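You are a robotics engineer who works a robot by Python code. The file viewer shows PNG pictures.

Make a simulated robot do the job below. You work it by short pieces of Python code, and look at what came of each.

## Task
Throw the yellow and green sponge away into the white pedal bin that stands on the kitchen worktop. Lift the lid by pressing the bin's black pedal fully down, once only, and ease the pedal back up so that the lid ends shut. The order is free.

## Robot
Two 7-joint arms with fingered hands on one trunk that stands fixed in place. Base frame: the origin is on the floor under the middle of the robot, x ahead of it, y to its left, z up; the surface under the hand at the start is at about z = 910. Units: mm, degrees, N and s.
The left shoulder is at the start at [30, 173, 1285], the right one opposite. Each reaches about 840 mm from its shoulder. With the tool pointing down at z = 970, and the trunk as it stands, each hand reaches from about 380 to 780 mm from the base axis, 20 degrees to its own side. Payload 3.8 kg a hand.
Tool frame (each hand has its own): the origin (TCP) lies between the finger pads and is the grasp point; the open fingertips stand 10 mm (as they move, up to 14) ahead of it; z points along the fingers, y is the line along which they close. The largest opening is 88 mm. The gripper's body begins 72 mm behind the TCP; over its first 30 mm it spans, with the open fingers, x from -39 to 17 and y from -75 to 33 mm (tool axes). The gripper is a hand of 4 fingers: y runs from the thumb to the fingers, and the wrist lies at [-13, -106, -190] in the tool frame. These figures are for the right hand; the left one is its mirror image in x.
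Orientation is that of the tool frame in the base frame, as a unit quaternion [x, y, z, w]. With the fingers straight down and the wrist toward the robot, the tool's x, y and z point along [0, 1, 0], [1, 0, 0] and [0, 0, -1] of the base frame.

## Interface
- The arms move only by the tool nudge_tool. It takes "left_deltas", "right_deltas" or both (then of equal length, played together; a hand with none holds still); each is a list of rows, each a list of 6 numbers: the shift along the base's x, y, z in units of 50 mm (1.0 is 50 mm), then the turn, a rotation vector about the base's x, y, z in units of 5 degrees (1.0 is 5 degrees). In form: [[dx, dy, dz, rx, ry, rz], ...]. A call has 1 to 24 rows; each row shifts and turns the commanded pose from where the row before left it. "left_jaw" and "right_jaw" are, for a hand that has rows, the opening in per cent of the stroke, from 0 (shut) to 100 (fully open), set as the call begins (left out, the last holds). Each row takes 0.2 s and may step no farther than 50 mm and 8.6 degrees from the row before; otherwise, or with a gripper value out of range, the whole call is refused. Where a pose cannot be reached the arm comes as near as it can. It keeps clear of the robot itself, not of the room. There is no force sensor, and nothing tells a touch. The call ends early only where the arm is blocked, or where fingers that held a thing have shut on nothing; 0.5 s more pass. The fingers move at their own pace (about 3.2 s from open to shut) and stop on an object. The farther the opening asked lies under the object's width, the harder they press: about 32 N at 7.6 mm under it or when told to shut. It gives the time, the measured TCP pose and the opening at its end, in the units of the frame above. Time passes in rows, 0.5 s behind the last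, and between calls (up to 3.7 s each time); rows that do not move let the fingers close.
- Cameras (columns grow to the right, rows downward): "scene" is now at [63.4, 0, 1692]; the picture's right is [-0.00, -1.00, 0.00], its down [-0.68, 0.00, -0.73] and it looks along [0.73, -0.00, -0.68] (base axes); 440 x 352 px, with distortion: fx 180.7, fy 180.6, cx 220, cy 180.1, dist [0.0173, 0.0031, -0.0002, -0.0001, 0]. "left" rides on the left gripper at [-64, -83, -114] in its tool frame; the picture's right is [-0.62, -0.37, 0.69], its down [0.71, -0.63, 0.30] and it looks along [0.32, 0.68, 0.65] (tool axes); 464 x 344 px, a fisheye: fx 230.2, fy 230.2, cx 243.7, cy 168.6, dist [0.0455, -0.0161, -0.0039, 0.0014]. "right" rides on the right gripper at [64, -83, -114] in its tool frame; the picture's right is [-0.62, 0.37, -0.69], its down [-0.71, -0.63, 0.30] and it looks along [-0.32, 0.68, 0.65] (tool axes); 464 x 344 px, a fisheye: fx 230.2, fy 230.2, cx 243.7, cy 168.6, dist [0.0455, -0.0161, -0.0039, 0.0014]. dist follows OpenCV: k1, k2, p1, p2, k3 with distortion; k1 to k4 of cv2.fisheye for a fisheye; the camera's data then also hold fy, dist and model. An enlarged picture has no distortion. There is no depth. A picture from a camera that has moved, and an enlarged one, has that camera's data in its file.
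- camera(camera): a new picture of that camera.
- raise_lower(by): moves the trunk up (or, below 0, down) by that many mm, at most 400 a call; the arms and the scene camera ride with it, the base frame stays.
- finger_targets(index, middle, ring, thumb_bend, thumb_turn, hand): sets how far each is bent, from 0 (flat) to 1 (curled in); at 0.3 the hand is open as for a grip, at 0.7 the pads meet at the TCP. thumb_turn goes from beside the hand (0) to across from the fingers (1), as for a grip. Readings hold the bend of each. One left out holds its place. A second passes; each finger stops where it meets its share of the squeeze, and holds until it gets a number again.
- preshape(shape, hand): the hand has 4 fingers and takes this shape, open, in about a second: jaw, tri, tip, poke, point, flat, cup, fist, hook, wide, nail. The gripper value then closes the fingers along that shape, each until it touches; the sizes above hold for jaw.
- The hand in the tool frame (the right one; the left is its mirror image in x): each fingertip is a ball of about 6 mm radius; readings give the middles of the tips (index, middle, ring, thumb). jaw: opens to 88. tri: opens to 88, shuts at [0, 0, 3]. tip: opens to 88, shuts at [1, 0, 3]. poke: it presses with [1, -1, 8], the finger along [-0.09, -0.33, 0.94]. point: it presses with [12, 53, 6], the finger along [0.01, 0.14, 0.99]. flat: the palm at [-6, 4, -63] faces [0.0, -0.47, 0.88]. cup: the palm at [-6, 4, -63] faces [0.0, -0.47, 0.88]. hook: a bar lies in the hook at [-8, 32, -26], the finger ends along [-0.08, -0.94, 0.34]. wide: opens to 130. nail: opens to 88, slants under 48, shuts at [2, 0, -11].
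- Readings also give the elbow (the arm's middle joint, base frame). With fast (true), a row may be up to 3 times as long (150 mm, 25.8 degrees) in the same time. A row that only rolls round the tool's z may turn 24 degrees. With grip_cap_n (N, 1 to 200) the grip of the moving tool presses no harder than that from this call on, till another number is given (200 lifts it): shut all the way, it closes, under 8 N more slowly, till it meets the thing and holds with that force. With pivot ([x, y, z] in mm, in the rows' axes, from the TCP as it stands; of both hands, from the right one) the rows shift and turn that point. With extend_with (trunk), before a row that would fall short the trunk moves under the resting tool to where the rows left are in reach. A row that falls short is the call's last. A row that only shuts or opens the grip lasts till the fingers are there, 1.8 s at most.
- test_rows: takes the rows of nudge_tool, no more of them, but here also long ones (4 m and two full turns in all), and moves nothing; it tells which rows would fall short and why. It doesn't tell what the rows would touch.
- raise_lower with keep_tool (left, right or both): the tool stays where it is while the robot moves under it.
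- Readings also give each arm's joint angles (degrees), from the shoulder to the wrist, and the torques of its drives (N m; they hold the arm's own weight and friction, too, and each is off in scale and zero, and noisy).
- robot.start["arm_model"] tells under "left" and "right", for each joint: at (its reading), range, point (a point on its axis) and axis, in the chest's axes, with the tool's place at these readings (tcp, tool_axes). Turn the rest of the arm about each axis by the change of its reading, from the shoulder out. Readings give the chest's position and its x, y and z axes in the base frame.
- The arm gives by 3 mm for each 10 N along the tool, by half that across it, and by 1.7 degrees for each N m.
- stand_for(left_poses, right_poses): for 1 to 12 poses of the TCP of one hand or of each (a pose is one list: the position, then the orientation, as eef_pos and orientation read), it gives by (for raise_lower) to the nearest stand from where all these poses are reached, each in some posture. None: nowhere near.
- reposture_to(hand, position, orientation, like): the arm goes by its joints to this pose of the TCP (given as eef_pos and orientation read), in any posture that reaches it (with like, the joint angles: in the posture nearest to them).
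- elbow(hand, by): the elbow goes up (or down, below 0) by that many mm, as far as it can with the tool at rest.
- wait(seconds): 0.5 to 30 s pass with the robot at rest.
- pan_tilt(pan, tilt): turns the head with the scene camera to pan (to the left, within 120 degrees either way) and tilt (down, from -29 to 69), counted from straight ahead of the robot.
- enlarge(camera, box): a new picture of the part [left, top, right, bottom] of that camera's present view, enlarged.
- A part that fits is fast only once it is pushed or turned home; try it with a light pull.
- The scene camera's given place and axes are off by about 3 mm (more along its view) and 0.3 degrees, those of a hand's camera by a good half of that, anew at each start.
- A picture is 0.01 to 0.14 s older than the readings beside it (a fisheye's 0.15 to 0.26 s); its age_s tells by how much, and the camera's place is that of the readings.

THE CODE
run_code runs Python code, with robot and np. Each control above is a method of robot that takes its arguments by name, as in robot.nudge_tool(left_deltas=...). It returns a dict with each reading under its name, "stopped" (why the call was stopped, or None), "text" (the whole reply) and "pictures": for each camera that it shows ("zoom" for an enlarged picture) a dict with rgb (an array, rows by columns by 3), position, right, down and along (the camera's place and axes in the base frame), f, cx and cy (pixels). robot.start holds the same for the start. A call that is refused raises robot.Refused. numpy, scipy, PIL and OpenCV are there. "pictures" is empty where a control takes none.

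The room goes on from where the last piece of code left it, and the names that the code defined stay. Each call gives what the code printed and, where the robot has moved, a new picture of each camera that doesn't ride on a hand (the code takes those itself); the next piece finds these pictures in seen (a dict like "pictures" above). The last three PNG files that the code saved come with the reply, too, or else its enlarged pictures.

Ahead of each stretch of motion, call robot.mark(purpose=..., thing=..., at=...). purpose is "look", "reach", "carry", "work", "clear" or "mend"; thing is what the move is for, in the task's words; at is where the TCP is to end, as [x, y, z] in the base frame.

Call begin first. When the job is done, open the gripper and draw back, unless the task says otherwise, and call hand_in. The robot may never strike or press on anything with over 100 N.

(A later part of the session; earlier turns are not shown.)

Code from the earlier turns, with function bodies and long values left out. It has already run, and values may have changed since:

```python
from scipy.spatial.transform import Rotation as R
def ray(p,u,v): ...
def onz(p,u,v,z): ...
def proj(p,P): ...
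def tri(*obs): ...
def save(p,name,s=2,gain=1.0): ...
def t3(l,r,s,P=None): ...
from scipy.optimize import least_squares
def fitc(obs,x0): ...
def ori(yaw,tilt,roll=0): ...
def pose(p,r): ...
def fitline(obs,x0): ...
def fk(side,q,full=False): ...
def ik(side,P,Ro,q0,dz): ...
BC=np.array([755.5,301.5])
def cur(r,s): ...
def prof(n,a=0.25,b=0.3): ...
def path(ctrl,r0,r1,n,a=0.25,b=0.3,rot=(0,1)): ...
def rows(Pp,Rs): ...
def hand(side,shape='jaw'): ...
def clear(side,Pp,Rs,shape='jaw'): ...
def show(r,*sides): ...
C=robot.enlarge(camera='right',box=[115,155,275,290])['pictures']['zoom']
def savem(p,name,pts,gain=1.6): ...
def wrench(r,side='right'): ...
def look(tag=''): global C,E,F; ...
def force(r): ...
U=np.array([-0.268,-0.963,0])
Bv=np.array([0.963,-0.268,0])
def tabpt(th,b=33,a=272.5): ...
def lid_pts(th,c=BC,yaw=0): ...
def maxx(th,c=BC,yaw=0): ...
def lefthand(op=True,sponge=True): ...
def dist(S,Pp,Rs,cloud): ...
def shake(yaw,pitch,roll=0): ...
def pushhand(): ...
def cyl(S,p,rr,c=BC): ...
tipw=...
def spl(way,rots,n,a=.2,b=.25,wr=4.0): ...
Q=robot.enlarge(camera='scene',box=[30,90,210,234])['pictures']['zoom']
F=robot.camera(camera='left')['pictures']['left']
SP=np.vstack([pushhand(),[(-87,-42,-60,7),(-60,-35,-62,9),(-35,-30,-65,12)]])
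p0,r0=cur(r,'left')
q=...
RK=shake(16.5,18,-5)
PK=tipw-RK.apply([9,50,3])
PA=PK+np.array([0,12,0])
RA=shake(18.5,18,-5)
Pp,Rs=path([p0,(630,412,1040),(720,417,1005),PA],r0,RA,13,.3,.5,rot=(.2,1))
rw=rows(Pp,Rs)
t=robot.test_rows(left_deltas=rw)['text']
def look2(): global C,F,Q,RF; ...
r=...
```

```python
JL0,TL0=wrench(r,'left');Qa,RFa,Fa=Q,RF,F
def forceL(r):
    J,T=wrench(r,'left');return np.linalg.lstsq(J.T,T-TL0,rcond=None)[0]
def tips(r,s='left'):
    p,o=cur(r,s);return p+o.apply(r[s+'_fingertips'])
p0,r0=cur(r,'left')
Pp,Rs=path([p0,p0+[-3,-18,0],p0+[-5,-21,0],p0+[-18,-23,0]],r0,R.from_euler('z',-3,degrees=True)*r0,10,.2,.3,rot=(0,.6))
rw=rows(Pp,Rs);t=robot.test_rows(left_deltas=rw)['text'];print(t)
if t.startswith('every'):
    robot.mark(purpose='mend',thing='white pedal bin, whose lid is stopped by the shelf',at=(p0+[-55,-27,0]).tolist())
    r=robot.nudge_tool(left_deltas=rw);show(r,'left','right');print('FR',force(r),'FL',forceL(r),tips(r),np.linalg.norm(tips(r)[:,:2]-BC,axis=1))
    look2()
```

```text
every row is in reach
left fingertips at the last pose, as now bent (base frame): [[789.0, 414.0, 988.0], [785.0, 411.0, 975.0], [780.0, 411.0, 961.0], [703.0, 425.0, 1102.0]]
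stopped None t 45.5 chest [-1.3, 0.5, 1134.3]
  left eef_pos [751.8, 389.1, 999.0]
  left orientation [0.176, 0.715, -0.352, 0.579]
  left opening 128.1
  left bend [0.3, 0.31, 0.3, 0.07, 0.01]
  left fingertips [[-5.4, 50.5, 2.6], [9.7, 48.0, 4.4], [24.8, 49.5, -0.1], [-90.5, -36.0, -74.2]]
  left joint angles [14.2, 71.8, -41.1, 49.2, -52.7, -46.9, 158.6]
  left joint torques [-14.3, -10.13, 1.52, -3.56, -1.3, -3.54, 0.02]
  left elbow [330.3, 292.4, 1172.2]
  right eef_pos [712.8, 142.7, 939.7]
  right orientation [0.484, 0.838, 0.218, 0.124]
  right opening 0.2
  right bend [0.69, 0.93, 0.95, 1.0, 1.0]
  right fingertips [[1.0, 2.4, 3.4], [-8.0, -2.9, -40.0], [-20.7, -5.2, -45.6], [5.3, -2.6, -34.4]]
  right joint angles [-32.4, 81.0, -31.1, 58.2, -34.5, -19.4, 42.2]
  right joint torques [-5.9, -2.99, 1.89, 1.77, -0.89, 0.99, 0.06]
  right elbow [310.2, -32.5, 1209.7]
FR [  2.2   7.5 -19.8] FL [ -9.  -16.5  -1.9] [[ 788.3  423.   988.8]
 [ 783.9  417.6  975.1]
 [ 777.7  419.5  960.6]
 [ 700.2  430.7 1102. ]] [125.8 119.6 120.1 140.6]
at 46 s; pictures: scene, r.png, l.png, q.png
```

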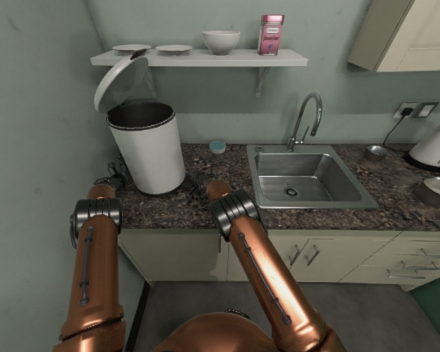

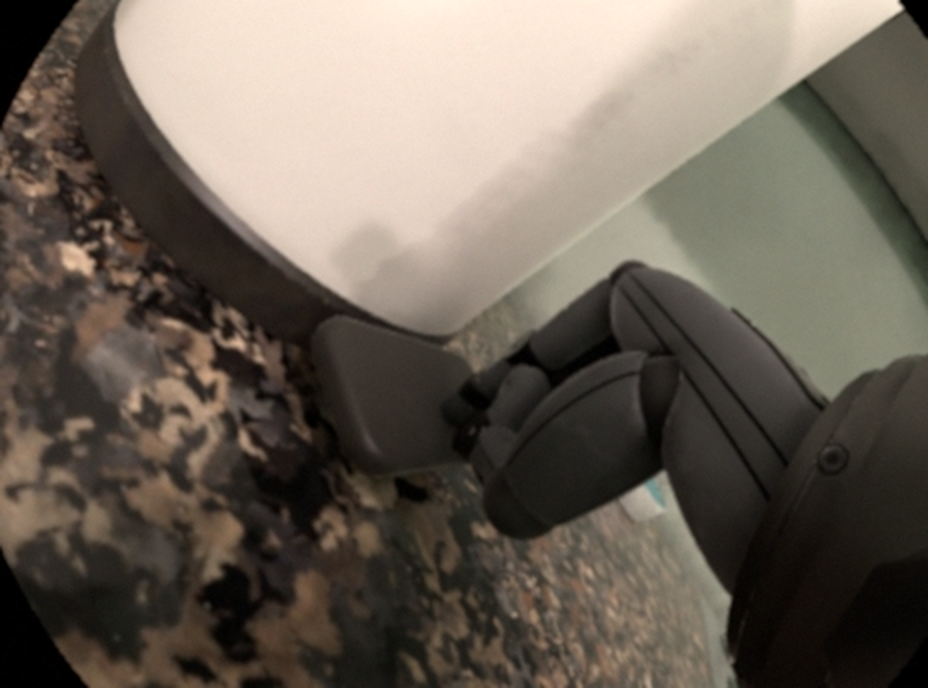

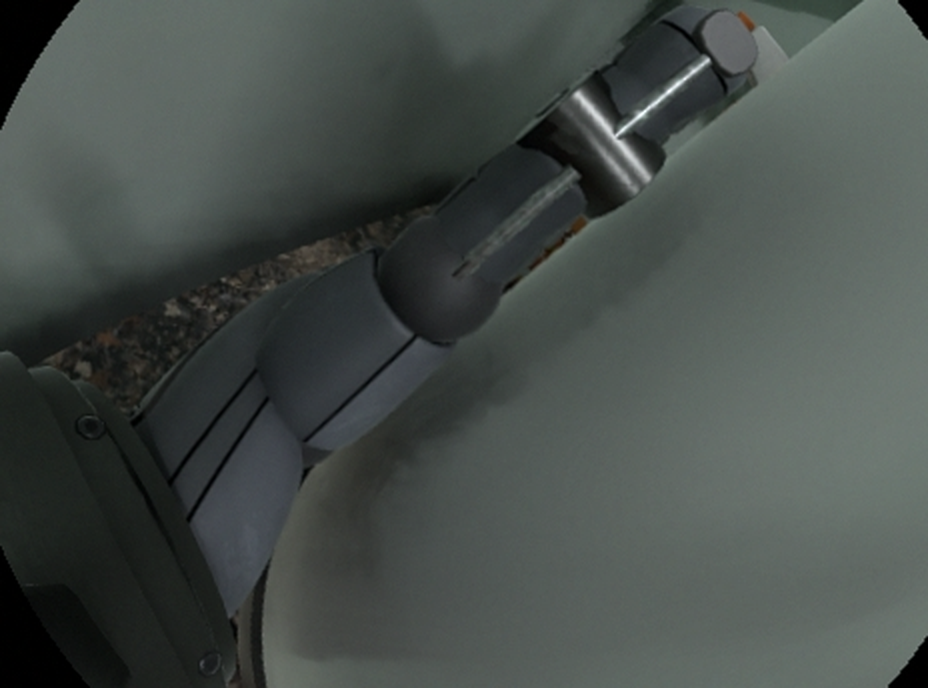

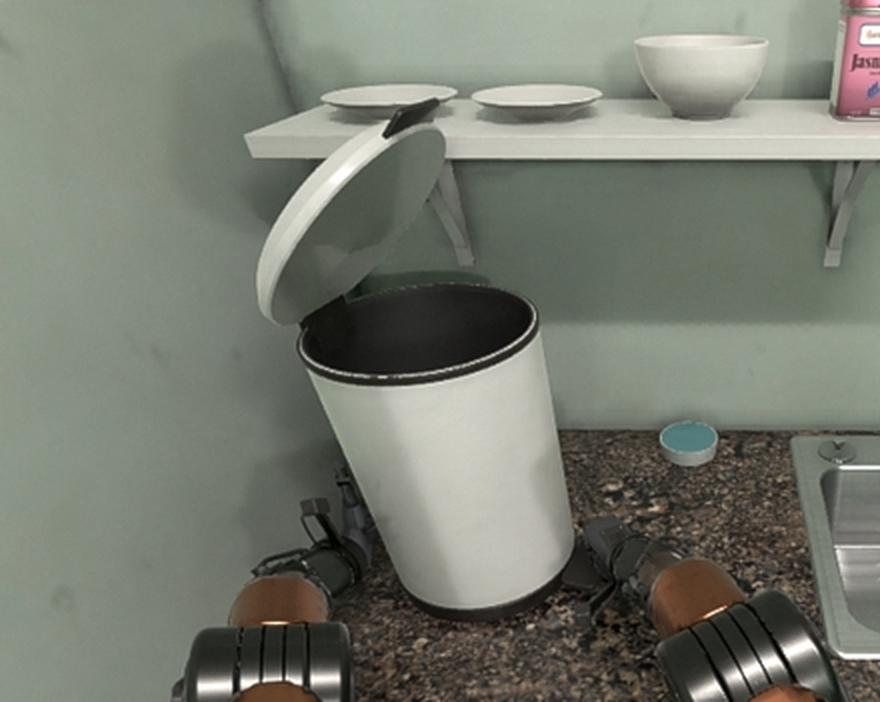

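```python
from scipy.ndimage import map_coordinates,gaussian_filter
from scipy.optimize import minimize
def ringfit(p,z,rad,angs,sign,c0):
    g=gaussian_filter(p['rgb'].astype(float).mean(2),0.7);a=np.radians(angs)
    def sc(c):
        P=np.c_[c[0]+rad*np.cos(a),c[1]+rad*np.sin(a),np.full(len(a),z)]
        f=lambda P:map_coordinates(g,proj(p,P)[:,::-1].T,order=1,mode='nearest')
        return -sign*(f(P+[0,0,2.5])-f(P-[0,0,2.5])).mean()
    best=min(((sc(c0+[dx,dy]),dx,dy) for dx in range(-50,12,2) for dy in range(-30,21,3)))
    s=minimize(sc,c0+best[1:],method='Nelder-Mead',options=dict(initial_simplex=c0+best[1:]+np.array([[0,0],[1,0],[0,1.5]])));return s.x,round(-s.fun)
def binpos(p): return ringfit(p,935,122,np.arange(125,262,4),1,BC),ringfit(p,1246,124,np.arange(125,262,4),-1,BC)
b0=binpos(Qa);print(b0);print(binpos(Q))
s=np.diff(prof(9,.2,.3))
r=robot.nudge_tool(left_deltas=[[-24*k/50,-1*k/50,0,0,0,0] for k in s]);show(r,'left','right');print('FR',force(r),'FL',forceL(r),tips(r))
look2();b=binpos(Q);print(b,b[0][0]-b0[0][0],b[1][0]-b0[1][0])
```

```text
((array([751.4, 299.4]), 39), (array([754.6, 301. ]), 81))
((array([743.8, 299.1]), 39), (array([747.2, 300.6]), 81))
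stopped None t 47.8 chest [-1.0, 0.3, 1134.3]
  left eef_pos [730.4, 389.7, 1001.3]
  left orientation [0.174, 0.715, -0.352, 0.579]
  left opening 128.1
  left bend [0.3, 0.29, 0.29, 0.07, 0.01]
  left fingertips [[-5.4, 50.5, 2.6], [12.5, 51.1, 5.0], [25.5, 52.0, -0.4], [-90.5, -36.0, -74.2]]
  left joint angles [12.3, 67.3, -40.7, 60.0, -50.5, -50.7, 152.3]
  left joint torques [-13.12, -9.38, 2.2, -3.43, -1.69, -3.12, 0.06]
  left elbow [327.2, 288.7, 1199.7]
  right eef_pos [712.4, 141.9, 935.6]
  right orientation [0.486, 0.838, 0.216, 0.124]
  right opening 0.2
  right bend [0.67, 0.93, 0.95, 1.0, 1.0]
  right fingertips [[0.8, 3.2, 2.1], [-8.0, -2.9, -40.0], [-20.7, -5.2, -45.6], [5.3, -2.6, -34.4]]
  right joint angles [-32.2, 81.4, -31.1, 58.0, -34.5, -19.2, 42.1]
  right joint torques [-7.6, -5.75, 1.73, -0.27, -0.59, 0.2, 0.13]
  right elbow [311.2, -31.5, 1205.8]
FR [  2.9   8.7 -16. ] FL [ -5.  -14.9  -3.8] [[ 766.8  423.7  991. ]
 [ 764.1  419.5  973.6]
 [ 757.4  421.9  961.4]
 [ 678.9  431.4 1104.2]]
((array([731.7, 298. ]), 40), (array([734.9, 299.6]), 80)) [-19.7  -1.4] [-19.7  -1.4]
at 48 s; pictures: scene, r.png, l.png, q.png
```

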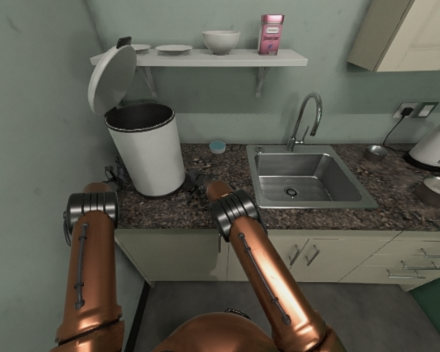

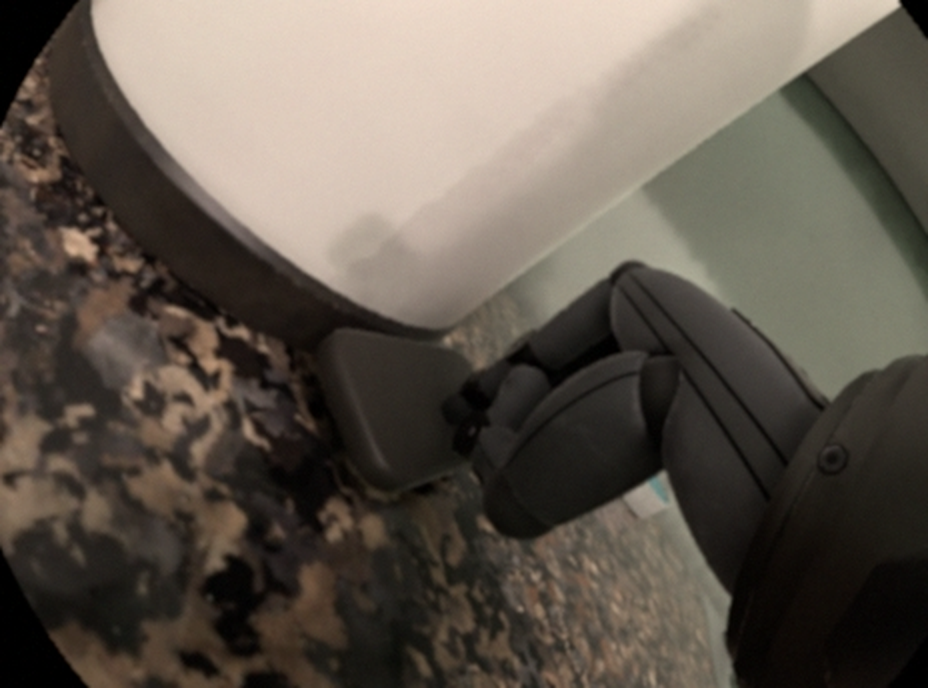

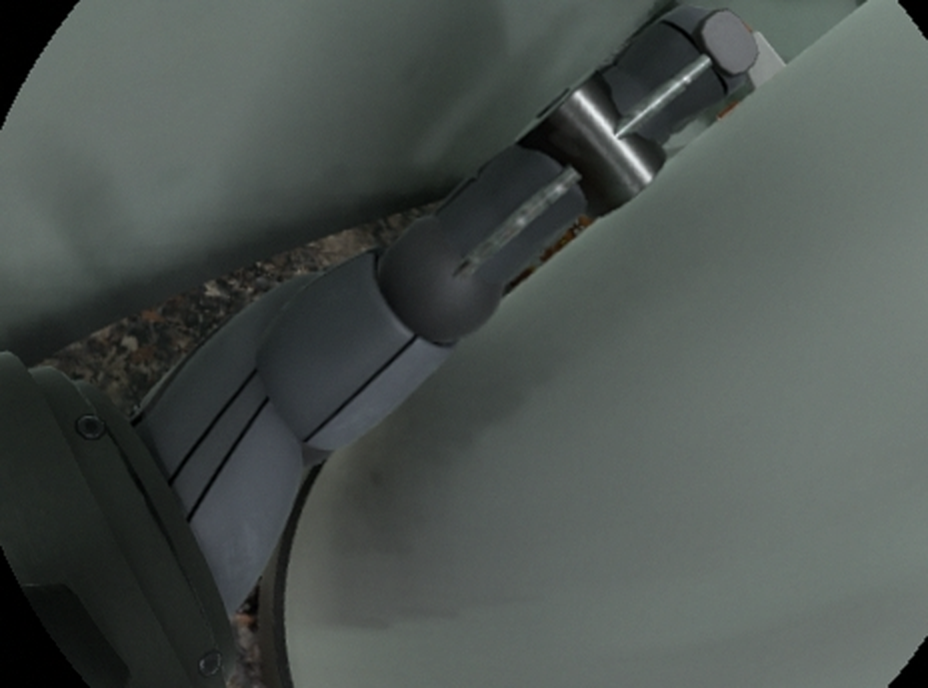

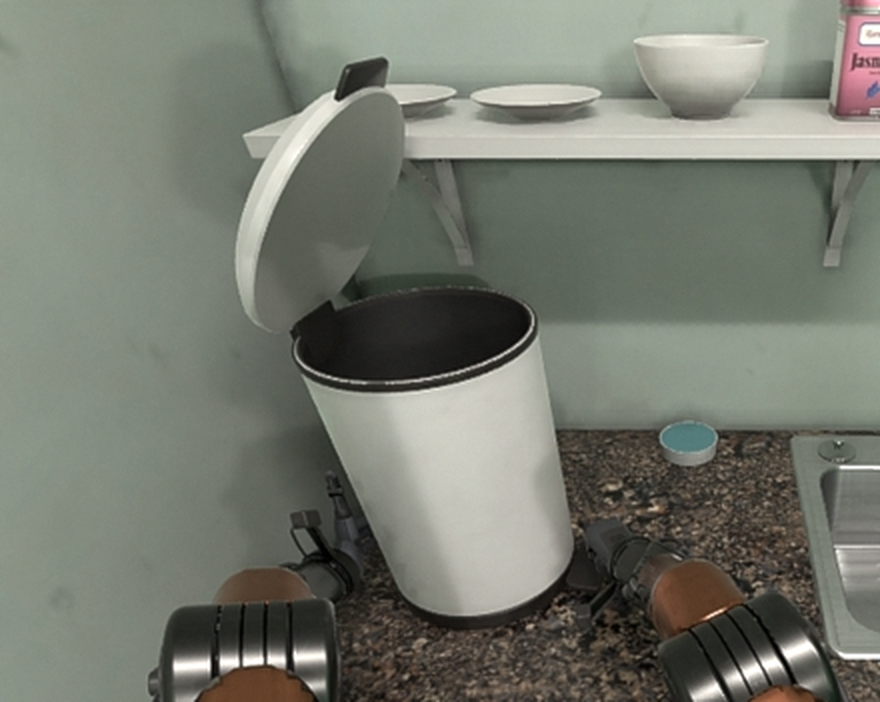

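```python
def tabc(th,yaw,c):
    Rz=R.from_euler('z',yaw,degrees=True);u=Rz.apply(U);bv=Rz.apply(Bv);h=np.r_[c,1260]-127*u
    t=np.radians(th);ea=np.cos(t)*u+np.sin(t)*np.array([0,0,1])
    return np.array([h+272.5*ea+33*bv,h+272.5*ea-32*bv])
def fittab(p,far,near,c):
    s=least_squares(lambda x:(2*proj(p,tabc(x[0],x[1],c))+.5-np.array([far,near])).ravel(),[55,5]);return s.x,s.fun
print('before',fittab(Qa,(449,110),(404,122),BC),'now',fittab(Q,(387,56),(344,65),BC+[-19.7,-1.4]))
s=np.diff(prof(9,.2,.3))
r=robot.nudge_tool(left_deltas=[[-23*k/50,-3*k/50,0,0,0,0] for k in s]);show(r,'left','right');print('FR',force(r),'FL',forceL(r),tips(r))
look2();b=binpos(Q);print(b,b[0][0]-b0[0][0],b[1][0]-b0[1][0])
C=robot.enlarge(camera='right',box=[115,155,275,290])['pictures']['zoom'];save(C,'r.png',2,2)
```

```text
before (array([42.9, -3.8]), array([ 1.2, -0.5, -0.3, -0.2])) now (array([55.1,  4. ]), array([ 2.4, -1.5,  0.5, -2. ]))
stopped None t 50.1 chest [-0.3, 1.2, 1134.8]
  left eef_pos [708.7, 382.4, 998.4]
  left orientation [0.176, 0.713, -0.357, 0.578]
  left opening 128.1
  left bend [0.3, 0.3, 0.29, 0.07, 0.01]
  left fingertips [[-5.4, 50.5, 2.6], [9.5, 51.0, 2.9], [22.6, 50.9, -0.7], [-90.5, -36.0, -74.2]]
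  left joint angles [10.9, 64.2, -40.3, 68.2, -49.0, -54.1, 147.5]
  left joint torques [-9.1, -11.09, 0.12, -2.56, -1.1, -2.04, 0.0]
  left elbow [324.1, 287.5, 1215.5]
  right eef_pos [711.8, 142.2, 931.8]
  right orientation [0.485, 0.839, 0.214, 0.122]
  right opening 0.2
  right bend [0.68, 0.93, 0.95, 1.0, 1.0]
  right fingertips [[0.8, 3.2, 2.1], [-8.0, -2.9, -40.0], [-20.7, -5.2, -45.6], [5.3, -2.6, -34.4]]
  right joint angles [-32.1, 81.7, -30.9, 57.7, -34.7, -19.0, 42.2]
  right joint torques [-6.84, -10.06, 0.36, -2.11, -0.29, -0.1, 0.13]
  right elbow [316.4, -29.9, 1203.0]
FR [  3.2   5.7 -10.5] FL [-6.2 -9.1 -3.6] [[ 745.5  415.9  987.9]
 [ 742.   413.7  973.6]
 [ 735.8  414.   961.5]
 [ 657.5  425.2 1101.1]]
((array([720.5, 288.8]), 40), (array([723.8, 290.2]), 81)) [-30.9 -10.6] [-30.9 -10.8]
at 50 s; pictures: scene, l.png, q.png, r.png
```

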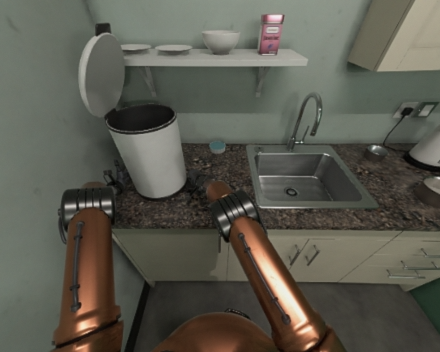

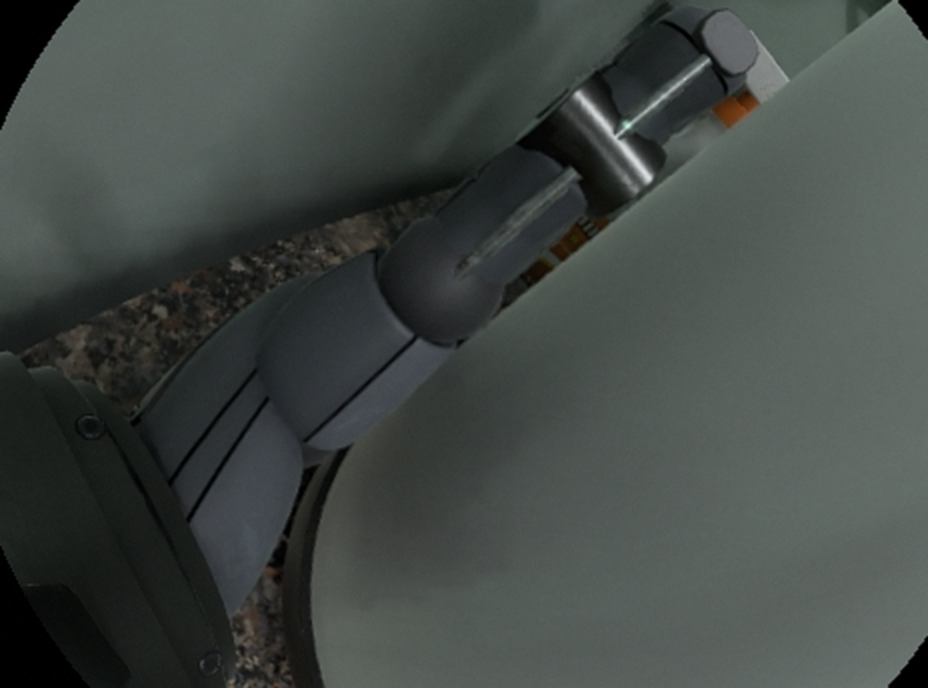

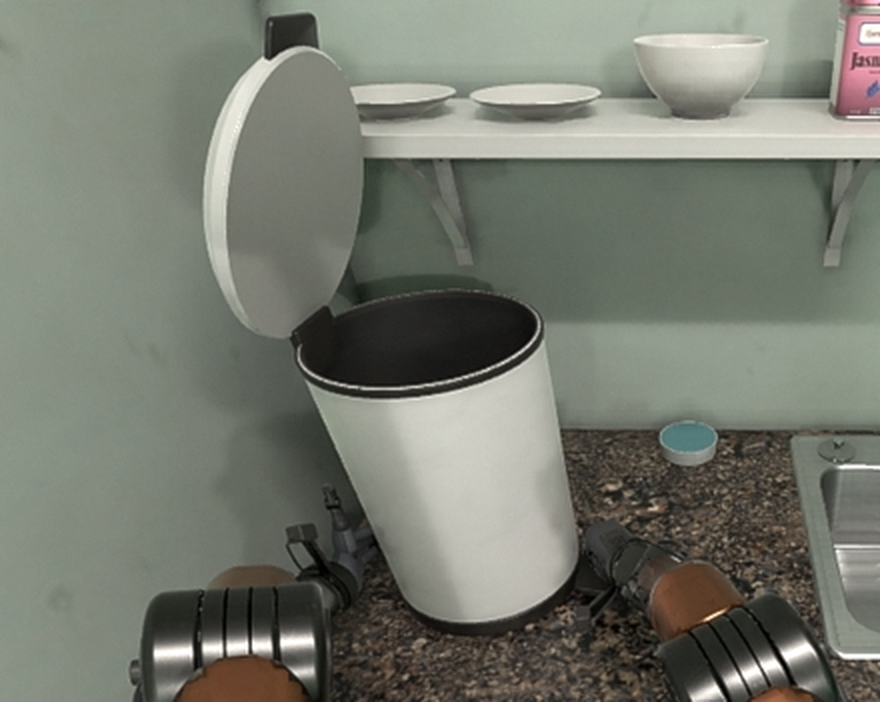

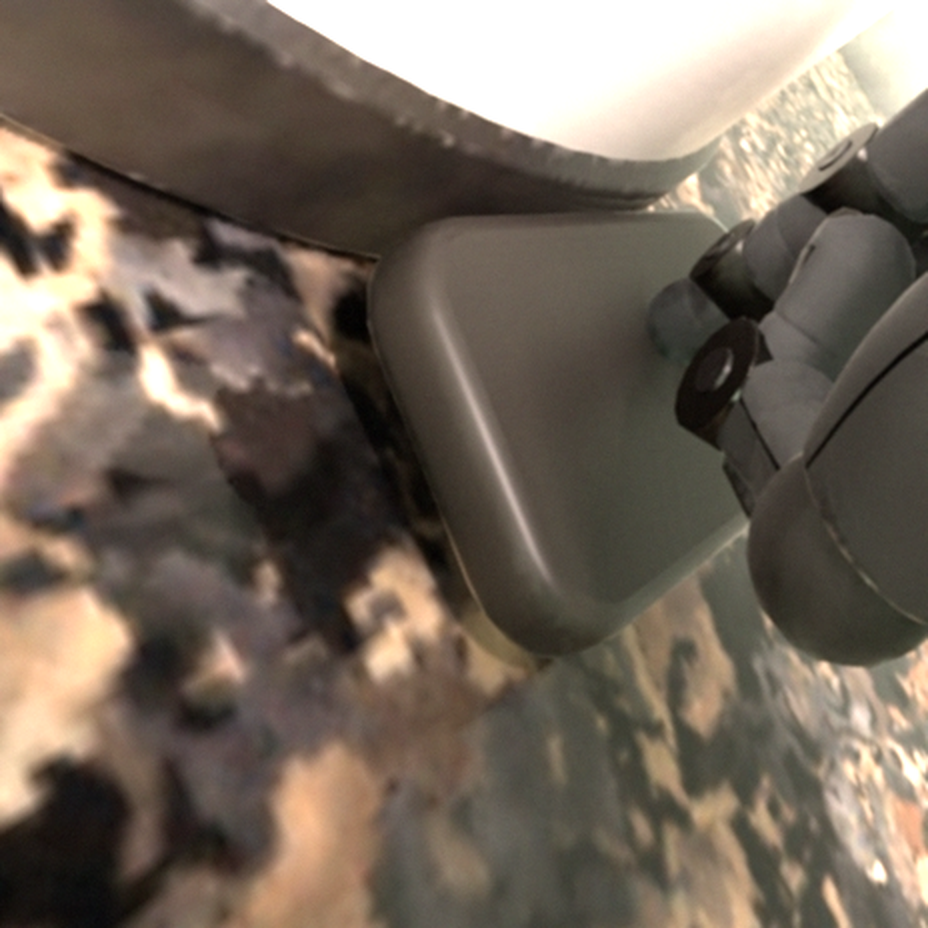

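```python
cN=BC+[-30.9,-10.7]
x,f=fittab(Q,(316,11),(269,15),cN);print(x,f,'before',maxx(42.9,BC,-3.8),maxx(55.1,BC+[-19.7,-1.4],4),'now',[maxx(th,cN,x[1]) for th in (45,55,65,70,75,80,85)])
robot.mark(purpose='work',thing="bin's black pedal",at=[711,141,927])
s=np.diff(prof(5,.2,.3))
r=robot.nudge_tool(right_deltas=[[0,-2*k/50,-9*k/50,0,0,0] for k in s]);show(r,'right');print('FR',force(r),'FL',forceL(r),tips(r,'right')[0])
look2();b=binpos(Q);print(b,b[0][0]-b0[0][0],b[1][0]-b0[1][0])
E=robot.enlarge(camera='scene',box=[40,0,220,144])['pictures']['zoom'];save(E,'e.png')
C=robot.enlarge(camera='right',box=[115,155,275,290])['pictures']['zoom'];save(C,'r.png',2,2)
```

```text
[68.3 10. ] [ 0.5 -2.7  1.7 -2.1] before 862 867 now [841, 853, 858, 859, 861, 862, 863]
stopped None t 51.6 chest [-2.7, 0.6, 1134.9]
  right eef_pos [711.7, 142.0, 931.6]
  right orientation [0.483, 0.839, 0.219, 0.123]
  right opening 0.2
  right bend [0.68, 0.93, 0.95, 1.0, 1.0]
  right fingertips [[0.8, 3.2, 2.1], [-8.0, -2.9, -40.0], [-20.7, -5.2, -45.6], [5.3, -2.6, -34.4]]
  right joint angles [-31.9, 82.2, -31.1, 57.4, -34.1, -19.9, 41.8]
  right joint torques [-3.94, -5.16, -0.12, 1.95, -0.61, 1.3, -0.07]
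  right elbow [316.1, -34.6, 1201.6]
FR [ -0.6   2.  -16.5] FL [-2.7 -8.3 -4.7] [714.6 144.6 931.3]
((array([719.1, 287.9]), 40), (array([722.3, 289.2]), 81)) [-32.3 -11.6] [-32.3 -11.8]
at 52 s; pictures: scene, q.png, e.png, r.png
```

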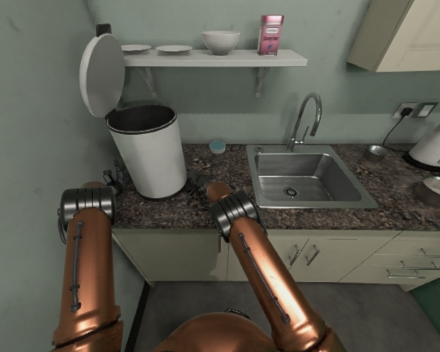

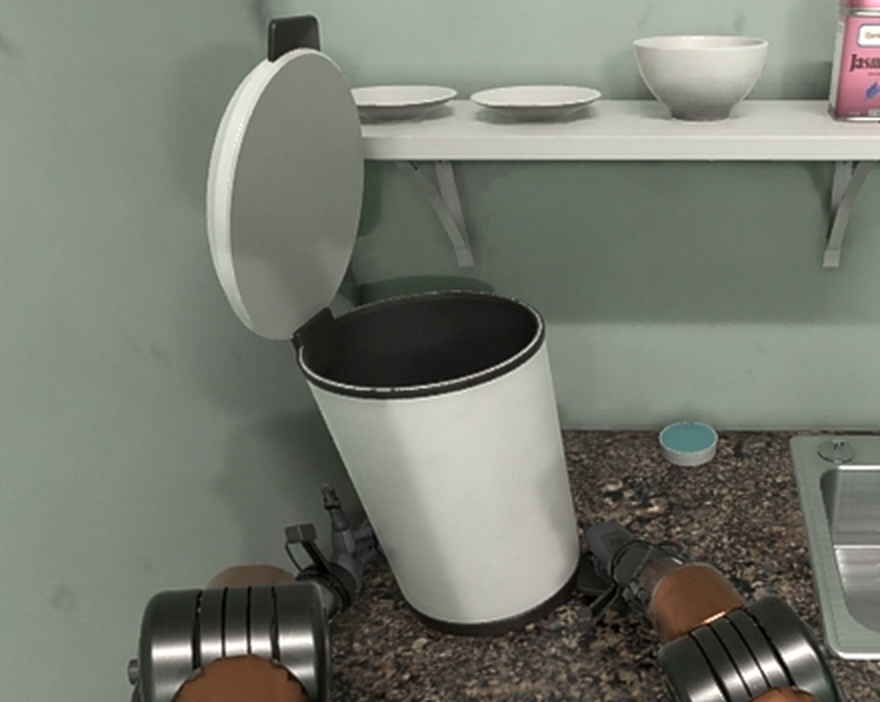

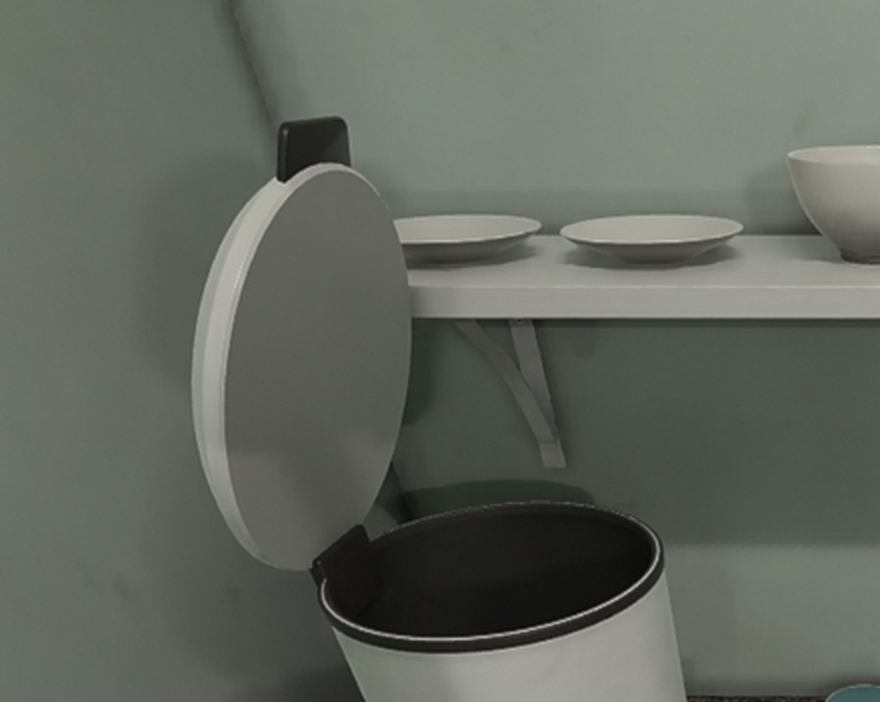

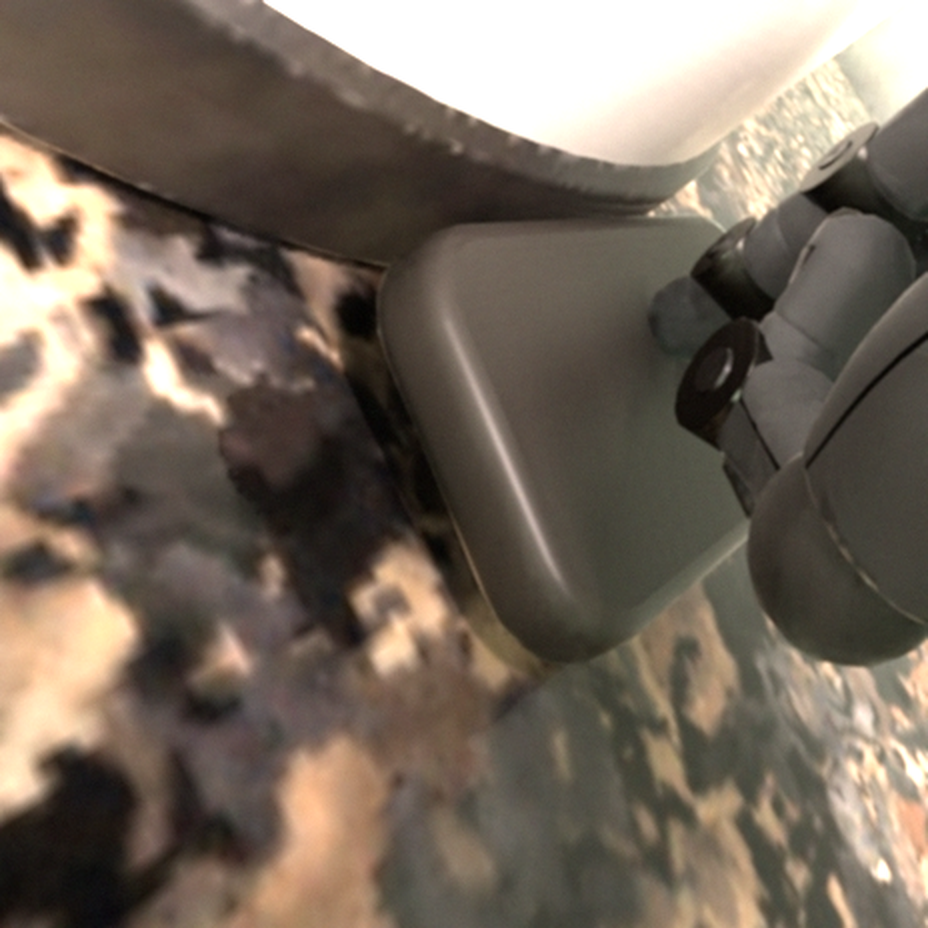

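```python
cN=BC+[-32.3,-11.7]
SP=np.vstack([pushhand(),[(-90,-36,-74,7),(-60,-32,-72,9),(-35,-30,-70,12)]])
pol=172;n2=np.array([np.cos(np.radians(pol)),np.sin(np.radians(pol)),0]);dpush=np.array([32.3,11.7,0]);dpush/=np.linalg.norm(dpush)
RB=shake(36,13,8);tipB=np.r_[cN,972]+129*n2
PB=tipB-RB.apply([9,50,3]);print(PB,cyl(SP,PB,RB,cN)[0])
PB0=PB-14*dpush
p0,r0=cur(r,'left')
Pp,Rs=path([p0,p0+[0,45,0],(560,420,995),(520,340,995),(535,280,992),PB0],r0,RB,24,.4,.3,rot=(.2,.9))
rw=rows(Pp,Rs)
print([[round(a.min()) for a in cyl(SP,p,q,cN)] for p,q in zip(Pp,Rs)])
dzs=np.r_[0,0,0,2,3,3,np.full(10,1.8),np.full(8,1.3)];print(dzs.sum())
rr=[[0,-0.06*k/50,k/50,0,0,0] for k in dzs]
print(robot.test_rows(left_deltas=rw,right_deltas=rr)['text'])
q=r['left_joint angles']
for p,o in list(zip(Pp,Rs)):
    q,e,el,wr,L=ik('left',p,o,q,-150);print(p,q,e,el,wr,L)
```

```text
[573.6 264.7 988.1] [ -3.7  15.8  41.   70.7  -0.1  19.4  44.6  74.3   4.   23.5  48.7  78.5  80.9  87.2  90.7  52.1 111.  126.1 191.4 132.1 105.6  76.6  78.8  79.7]
[[-8, 37, 43], [-7, 36, 43], [-3, 32, 43], [2, 27, 43], [7, 21, 43], [12, 17, 43], [15, 15, 42], [19, 14, 42], [23, 20, 42], [27, 28, 42], [31, 38, 42], [34, 50, 42], [36, 63, 42], [38, 78, 43], [40, 94, 43], [41, 109, 43], [41, 124, 43], [39, 140, 43], [36, 157, 43], [32, 173, 43], [26, 186, 42], [20, 196, 41], [14, 202, 41], [10, 206, 40], [9, 207, 40]]
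36.4
every row is in reach
left fingertips at the last pose, as now bent (base frame): [[584.0, 298.0, 985.0], [583.0, 297.0, 967.0], [575.0, 299.0, 955.0], [504.0, 259.0, 1097.0]]
right fingertips at the last pose, as now bent (base frame): [[715.0, 142.0, 954.0], [697.0, 122.0, 989.0], [699.0, 108.0, 993.0], [693.0, 134.0, 984.0]]
[706.6 382.4 999.2] [ 10.9  64.  -40.3  69.  -48.8 -54.5 147. ] 0.0 [ 322.2  287.9 1218.8] [ 500.4  442.8 1034.3] 551
[706.6 383.7 999.2] [ 11.1  64.  -40.3  68.7 -49.  -54.5 147.2] 0.0 [ 322.1  288.6 1218.3] [ 500.4  444.1 1034.3] 552
[705.8 387.4 999.2] [ 11.5  64.1 -40.4  68.3 -49.3 -54.7 147.6] 0.0 [ 321.6  290.6 1217.1] [ 499.7  447.7 1034.3] 553
[702.9 392.8 999.1] [ 12.1  64.  -40.6  68.2 -49.8 -55.2 147.9] 0.0 [ 320.5  293.5 1216.6] [ 496.7  453.1 1034.2] 553
[696.6 398.2 998.9] [ 12.5  63.5 -40.8  69.1 -50.  -56.2 147.6] 0.0 [ 318.8  296.4 1218.5] [ 490.4  458.6 1034.1] 551
[687.1 402.5 998.7] [ 12.7  62.6 -41.   71.3 -50.1 -57.7 146.6] 0.0 [ 316.4  298.8 1223.1] [ 480.9  462.9 1033.8] 545
[675.2 405.  998.3] [ 12.7  61.3 -41.3  74.4 -50.  -59.4 145.1] 0.0 [ 313.7  300.3 1229.5] [ 469.1  465.4 1033.5] 537
[661.7 405.7 998. ] [ 12.4  59.9 -41.6  78.1 -49.7 -61.3 143.1] 0.0 [ 310.6  301.2 1237.2] [ 455.5  466.  1033.1] 526
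[647.1 404.5 997.6] [ 11.1  58.  -42.2  83.5 -47.8 -62.3 139.3] 0.0 [ 307.6  298.  1248.8] [ 439.8  459.9 1034. ] 510
[632.2 401.6 997.1] [  9.7  56.1 -42.9  88.9 -45.7 -63.5 135.3] 0.0 [ 304.5  294.1 1260.1] [ 423.7  451.7 1034.8] 493
[617.4 397.  996.7] [  8.1  54.5 -43.6  94.3 -43.5 -64.6 131.4] 0.0 [ 301.4  289.5 1270.7] [ 407.9  441.6 1035.5] 474
[603.1 390.7 996.3] [  6.4  53.  -44.2  99.4 -41.  -65.8 127.6] 0.0 [ 298.6  284.3 1280.5] [ 392.8  430.  1036.1] 455
[589.7 383.  995.8] [  4.6  51.7 -44.8 104.4 -38.4 -67.  123.8] 0.0 [ 296.1  278.3 1289.3] [ 378.6  416.8 1036.6] 436
[577.3 373.7 995.4] [  2.6  50.6 -45.3 109.1 -35.5 -68.2 120.2] 0.0 [ 294.   271.6 1297.2] [ 365.5  402.  1037. ] 418
[566.1 362.9 994.9] [  0.5  49.8 -45.6 113.6 -32.4 -69.4 116.8] 0.0 [ 292.3  264.  1304.2] [ 353.9  385.6 1037.3] 399
[556.6 350.7 994.3] [ -1.7  49.2 -45.8 117.7 -28.9 -70.5 113.5] 0.0 [ 291.3  255.3 1310.2] [ 344.   367.8 1037.5] 382
[549.2 337.1 993.8] [ -4.1  49.  -45.7 121.3 -25.  -71.4 110.4] 0.0 [ 291.   245.3 1315.1] [ 336.2  348.7 1037.4] 366
[544.2 322.5 993.1] [ -6.7  49.  -45.3 124.4 -20.6 -72.2 107.6] 0.0 [ 291.3  233.9 1318.8] [ 331.1  328.4 1037.2] 353
[542.  307.3 992.3] [ -9.4  49.4 -44.6 126.7 -15.8 -72.6 105.1] 0.0 [ 292.1  221.3 1321.4] [ 328.9  307.7 1036.8] 342
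[542.8 292.9 991.5] [-12.   50.  -43.7 128.1 -11.1 -72.5 103. ] 0.0 [ 293.2  208.4 1322.8] [ 329.9  288.1 1036.2] 336
[546.1 280.5 990.6] [-14.1  50.7 -42.8 128.5  -7.  -72.  101.5] 0.0 [ 294.3  197.2 1323. ] [ 333.3  271.9 1035.4] 334
[550.8 270.9 989.6] [-15.2  51.3 -42.  128.1  -5.2 -71.4 101. ] 0.0 [ 295.2  190.7 1322.4] [ 338.   262.3 1034.5] 336
[555.6 264.5 988.8] [-15.9  51.8 -41.4 127.4  -3.9 -70.7 100.7] 0.0 [ 296.2  186.2 1321.4] [ 342.8  255.9 1033.7] 339
[559.1 261.  988.3] [-16.2  52.1 -41.1 126.8  -3.2 -70.2 100.5] 0.0 [ 296.8  183.6 1320.6] [ 346.3  252.4 1033.2] 342
[560.4 259.9 988.1] [-16.3  52.2 -41.  126.6  -2.9 -70.  100.5] 0.0 [ 297.1  182.8 1320.3] [ 347.6  251.3 1033. ] 343
at 52 s; pictures: scene
```

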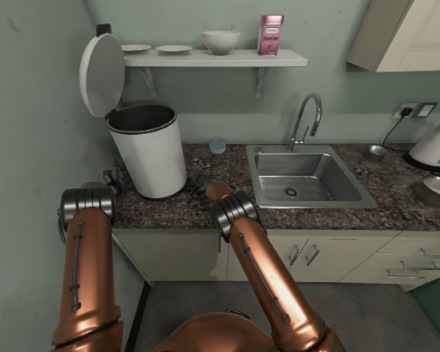

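```python
RB=shake(36,10,-2);PB=tipB-RB.apply([9,50,3]);print(PB,cyl(SP,PB,RB,cN)[0][[0,4,8]])
PB0=PB-14*dpush
pc=p0+[-1,-5,-1]
Pp,Rs=path([pc,pc+[0,48,0],(560,418,995),(520,340,995),(535,280,992),PB0],r0,RB,24,.35,.3,rot=(.2,.9))
rw=rows(Pp,Rs);cl=np.array([[round(a.min()) for a in cyl(SP,p,q,cN)] for p,q in zip(Pp,Rs)]);print(cl.T)
dzs=np.r_[0,0,1,2.5,3,2.5,np.full(18,1.9)];print(dzs.sum())
rr=[[0,-0.06*k/50,float(k)/50,0,0,0] for k in dzs]
t=robot.test_rows(left_deltas=rw,right_deltas=rr)['text'];print(t)
if t.startswith('every') and cl[:,1].min()>12:
    robot.mark(purpose='work',thing="bin's black pedal",at=[711,139,961])
    r=robot.nudge_tool(left_deltas=rw,right_deltas=rr);show(r,'left','right');print('FR',force(r),tips(r))
    look2();b=binpos(Q);print(b,b[0][0]-b0[0][0],b[1][0]-b0[1][0])
```

```text
[572.7 265.7 989.5] [-1.4 -0.   1.6]
[[-13 -12  -8  -2   4   9  13  17  21  26  29  33  36  38  40  41  41  40  37  33  28  22  16  12  11]
 [ 42  41  37  31  25  20  17  18  25  34  44  56  69  84  98 112 126 142 158 174 187 196 202 206 207]
 [ 42  42  42  42  42  42  41  41  41  41  42  42  42  42  42  42  42  42  42  41  41  40  40  39  39]]
43.2
every row is in reach
left fingertips at the last pose, as now bent (base frame): [[583.0, 304.0, 986.0], [584.0, 301.0, 968.0], [578.0, 302.0, 956.0], [489.0, 274.0, 1089.0]]
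right fingertips at the last pose, as now bent (base frame): [[715.0, 142.0, 961.0], [697.0, 122.0, 996.0], [699.0, 108.0, 1000.0], [693.0, 134.0, 990.0]]
stopped None t 57.7 chest [-0.3, 0.6, 1133.9]
  left eef_pos [560.1, 261.3, 991.7]
  left orientation [0.1, 0.718, -0.22, 0.653]
  left opening 128.2
  left bend [0.3, 0.3, 0.3, 0.06, 0.01]
  left fingertips [[-5.4, 50.5, 2.6], [9.2, 50.0, 3.5], [23.0, 49.9, -0.1], [-90.0, -36.4, -74.4]]
  left joint angles [-9.1, 53.3, -33.4, 125.6, -1.9, -79.6, 103.4]
  left joint torques [-3.74, -9.95, -1.3, -1.39, 0.08, -0.9, -0.02]
  left elbow [303.4, 207.5, 1299.8]
  right eef_pos [711.7, 140.4, 960.3]
  right orientation [0.485, 0.84, 0.21, 0.12]
  right opening 0.2
  right bend [0.69, 0.93, 0.95, 1.0, 1.0]
  right fingertips [[0.8, 3.2, 2.1], [-8.0, -2.9, -40.0], [-20.7, -5.2, -45.6], [5.3, -2.6, -34.4]]
  right joint angles [-31.6, 77.1, -27.4, 59.5, -39.9, -16.3, 43.3]
  right joint torques [-5.63, -16.66, -1.41, -4.78, 0.13, -0.46, 0.09]
  right elbow [310.9, -40.6, 1228.4]
FR [ 2.6  0.7 -1.6] [[ 584.9  305.5  987.5]
 [ 583.6  302.6  973.2]
 [ 578.6  302.1  959.9]
 [ 489.4  275.3 1090.5]]
((array([718.9, 288.4]), 32), (array([722.4, 289.4]), 77)) [-32.5 -11.1] [-32.2 -11.6]
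at 58 s; pictures: scene, r.png, l.png, q.png
```

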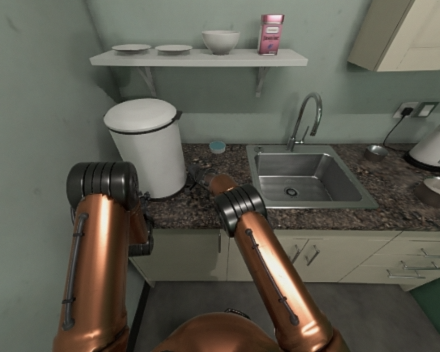

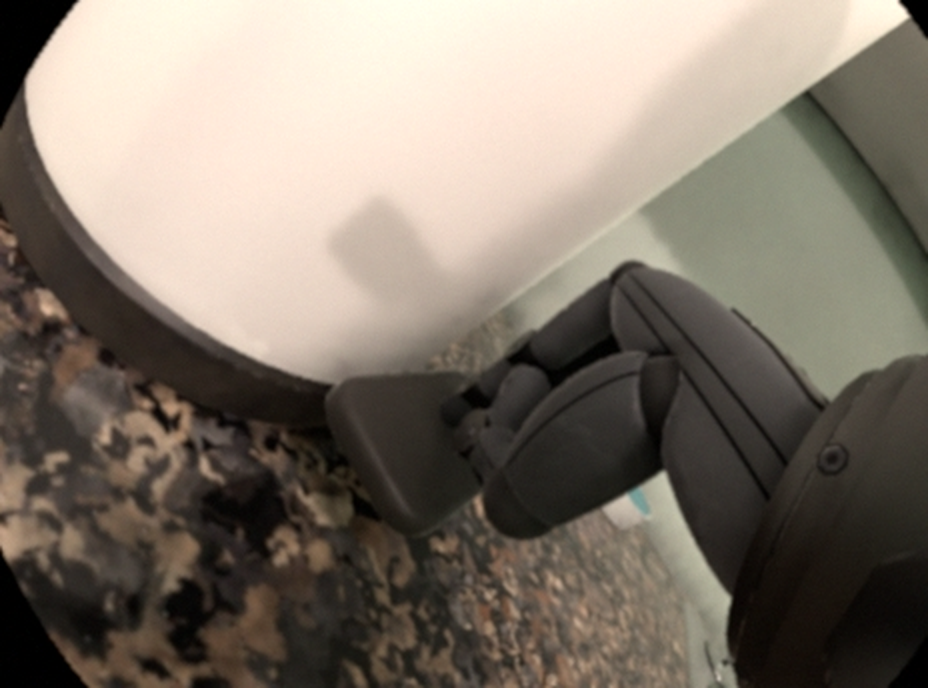

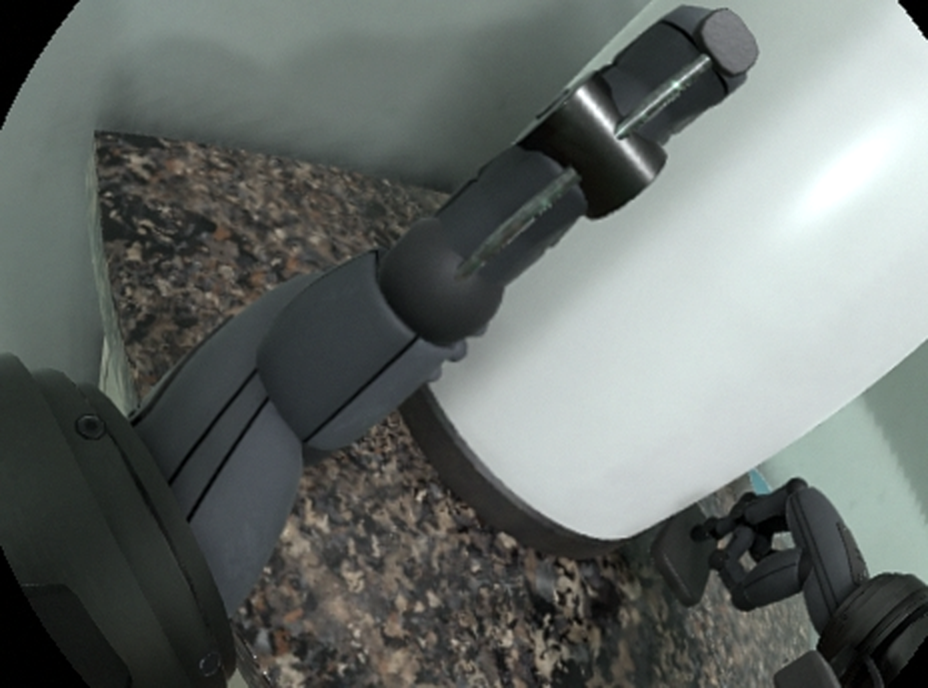

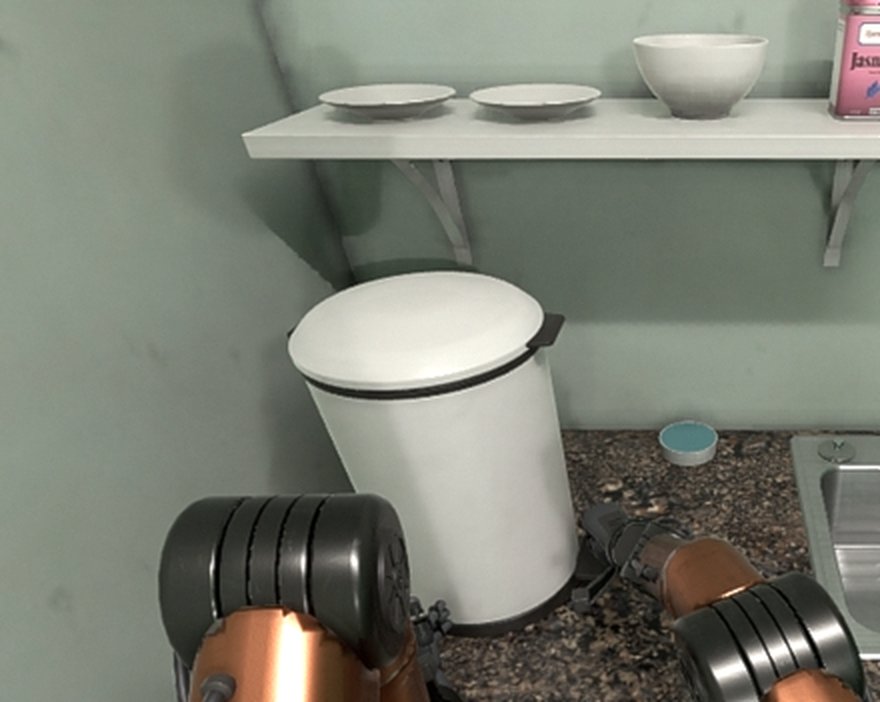

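```python
pl,rl=cur(r,'left');pr,rr0=cur(r,'right');JL0,TL0=wrench(r,'left')
PE=PB+[38,31,0]
Pp,Rs=path([pl,PB+[4,0,0],PE],rl,rl,16,.3,.3)
PR=np.array([590,-70,1110.])
Pq,Rq=path([pr,pr+[-5,-25,70],PR],rr0,ori(12,22),16,.35,.4,rot=(.2,1))
print([round(cyl(hand('right','poke'),p,q,cN)[0].min()) for p,q in zip(Pq,Rq)])
rw,rr=rows(Pp,Rs),rows(Pq,Rq)
t=robot.test_rows(left_deltas=rw,right_deltas=rr)['text'];print(t)
if t.startswith('every'):
    robot.mark(purpose='mend',thing='white pedal bin, back to its place',at=PE.tolist())
    r=robot.nudge_tool(left_deltas=rw,right_deltas=rr);show(r,'left','right');print('FL',forceL(r),tips(r))
    look2();b=binpos(Q);print(b,b[0][0]-b0[0][0],b[1][0]-b0[1][0])
```

```text
[-2, 0, 4, 13, 26, 43, 63, 83, 104, 125, 147, 169, 189, 206, 219, 228, 231]
every row is in reach
left fingertips at the last pose, as now bent (base frame): [[634.0, 340.0, 984.0], [633.0, 337.0, 970.0], [628.0, 337.0, 957.0], [539.0, 310.0, 1087.0]]
right fingertips at the last pose, as now bent (base frame): [[594.0, -69.0, 1110.0], [574.0, -82.0, 1148.0], [572.0, -96.0, 1152.0], [574.0, -69.0, 1142.0]]
stopped None t 61.4 chest [0.1, 1.3, 1135.8]
  left eef_pos [607.6, 296.9, 989.2]
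  left orientation [0.099, 0.718, -0.218, 0.653]
  left opening 128.0
  left bend [0.31, 0.27, 0.3, 0.06, 0.01]
  left fingertips [[-5.2, 49.0, 2.1], [8.5, 54.6, 1.0], [23.0, 49.9, -0.1], [-90.0, -36.4, -74.4]]
  left joint angles [-5.6, 55.3, -34.6, 113.5, -5.2, -70.8, 106.3]
  left joint torques [-5.01, -11.18, -0.69, -2.46, -0.38, -0.99, -0.12]
  left elbow [311.1, 218.8, 1288.1]
  right eef_pos [590.0, -69.9, 1112.5]
  right orientation [0.617, 0.764, 0.148, 0.118]
  right opening 0.2
  right bend [0.71, 0.93, 0.95, 1.0, 1.0]
  right fingertips [[1.5, -0.9, 2.6], [-8.0, -2.9, -40.0], [-20.7, -5.2, -45.6], [5.3, -2.6, -34.4]]
  right joint angles [-49.3, 34.5, -47.7, 109.3, -34.4, -13.1, 35.0]
  right joint torques [-3.55, -8.15, -1.05, -4.9, 0.06, -0.49, 0.11]
  right elbow [180.5, -135.0, 1420.7]
FL [ 1.9 -1.1  2. ] [[ 631.1  340.1  985.2]
 [ 630.7  343.6  970.8]
 [ 625.9  337.8  957.5]
 [ 536.9  310.4 1088.1]]
((array([744.6, 284.7]), 37), (array([747.8, 286.4]), 77)) [ -6.8 -14.7] [ -6.9 -14.6]
at 61 s; pictures: scene, r.png, l.png, q.png
```

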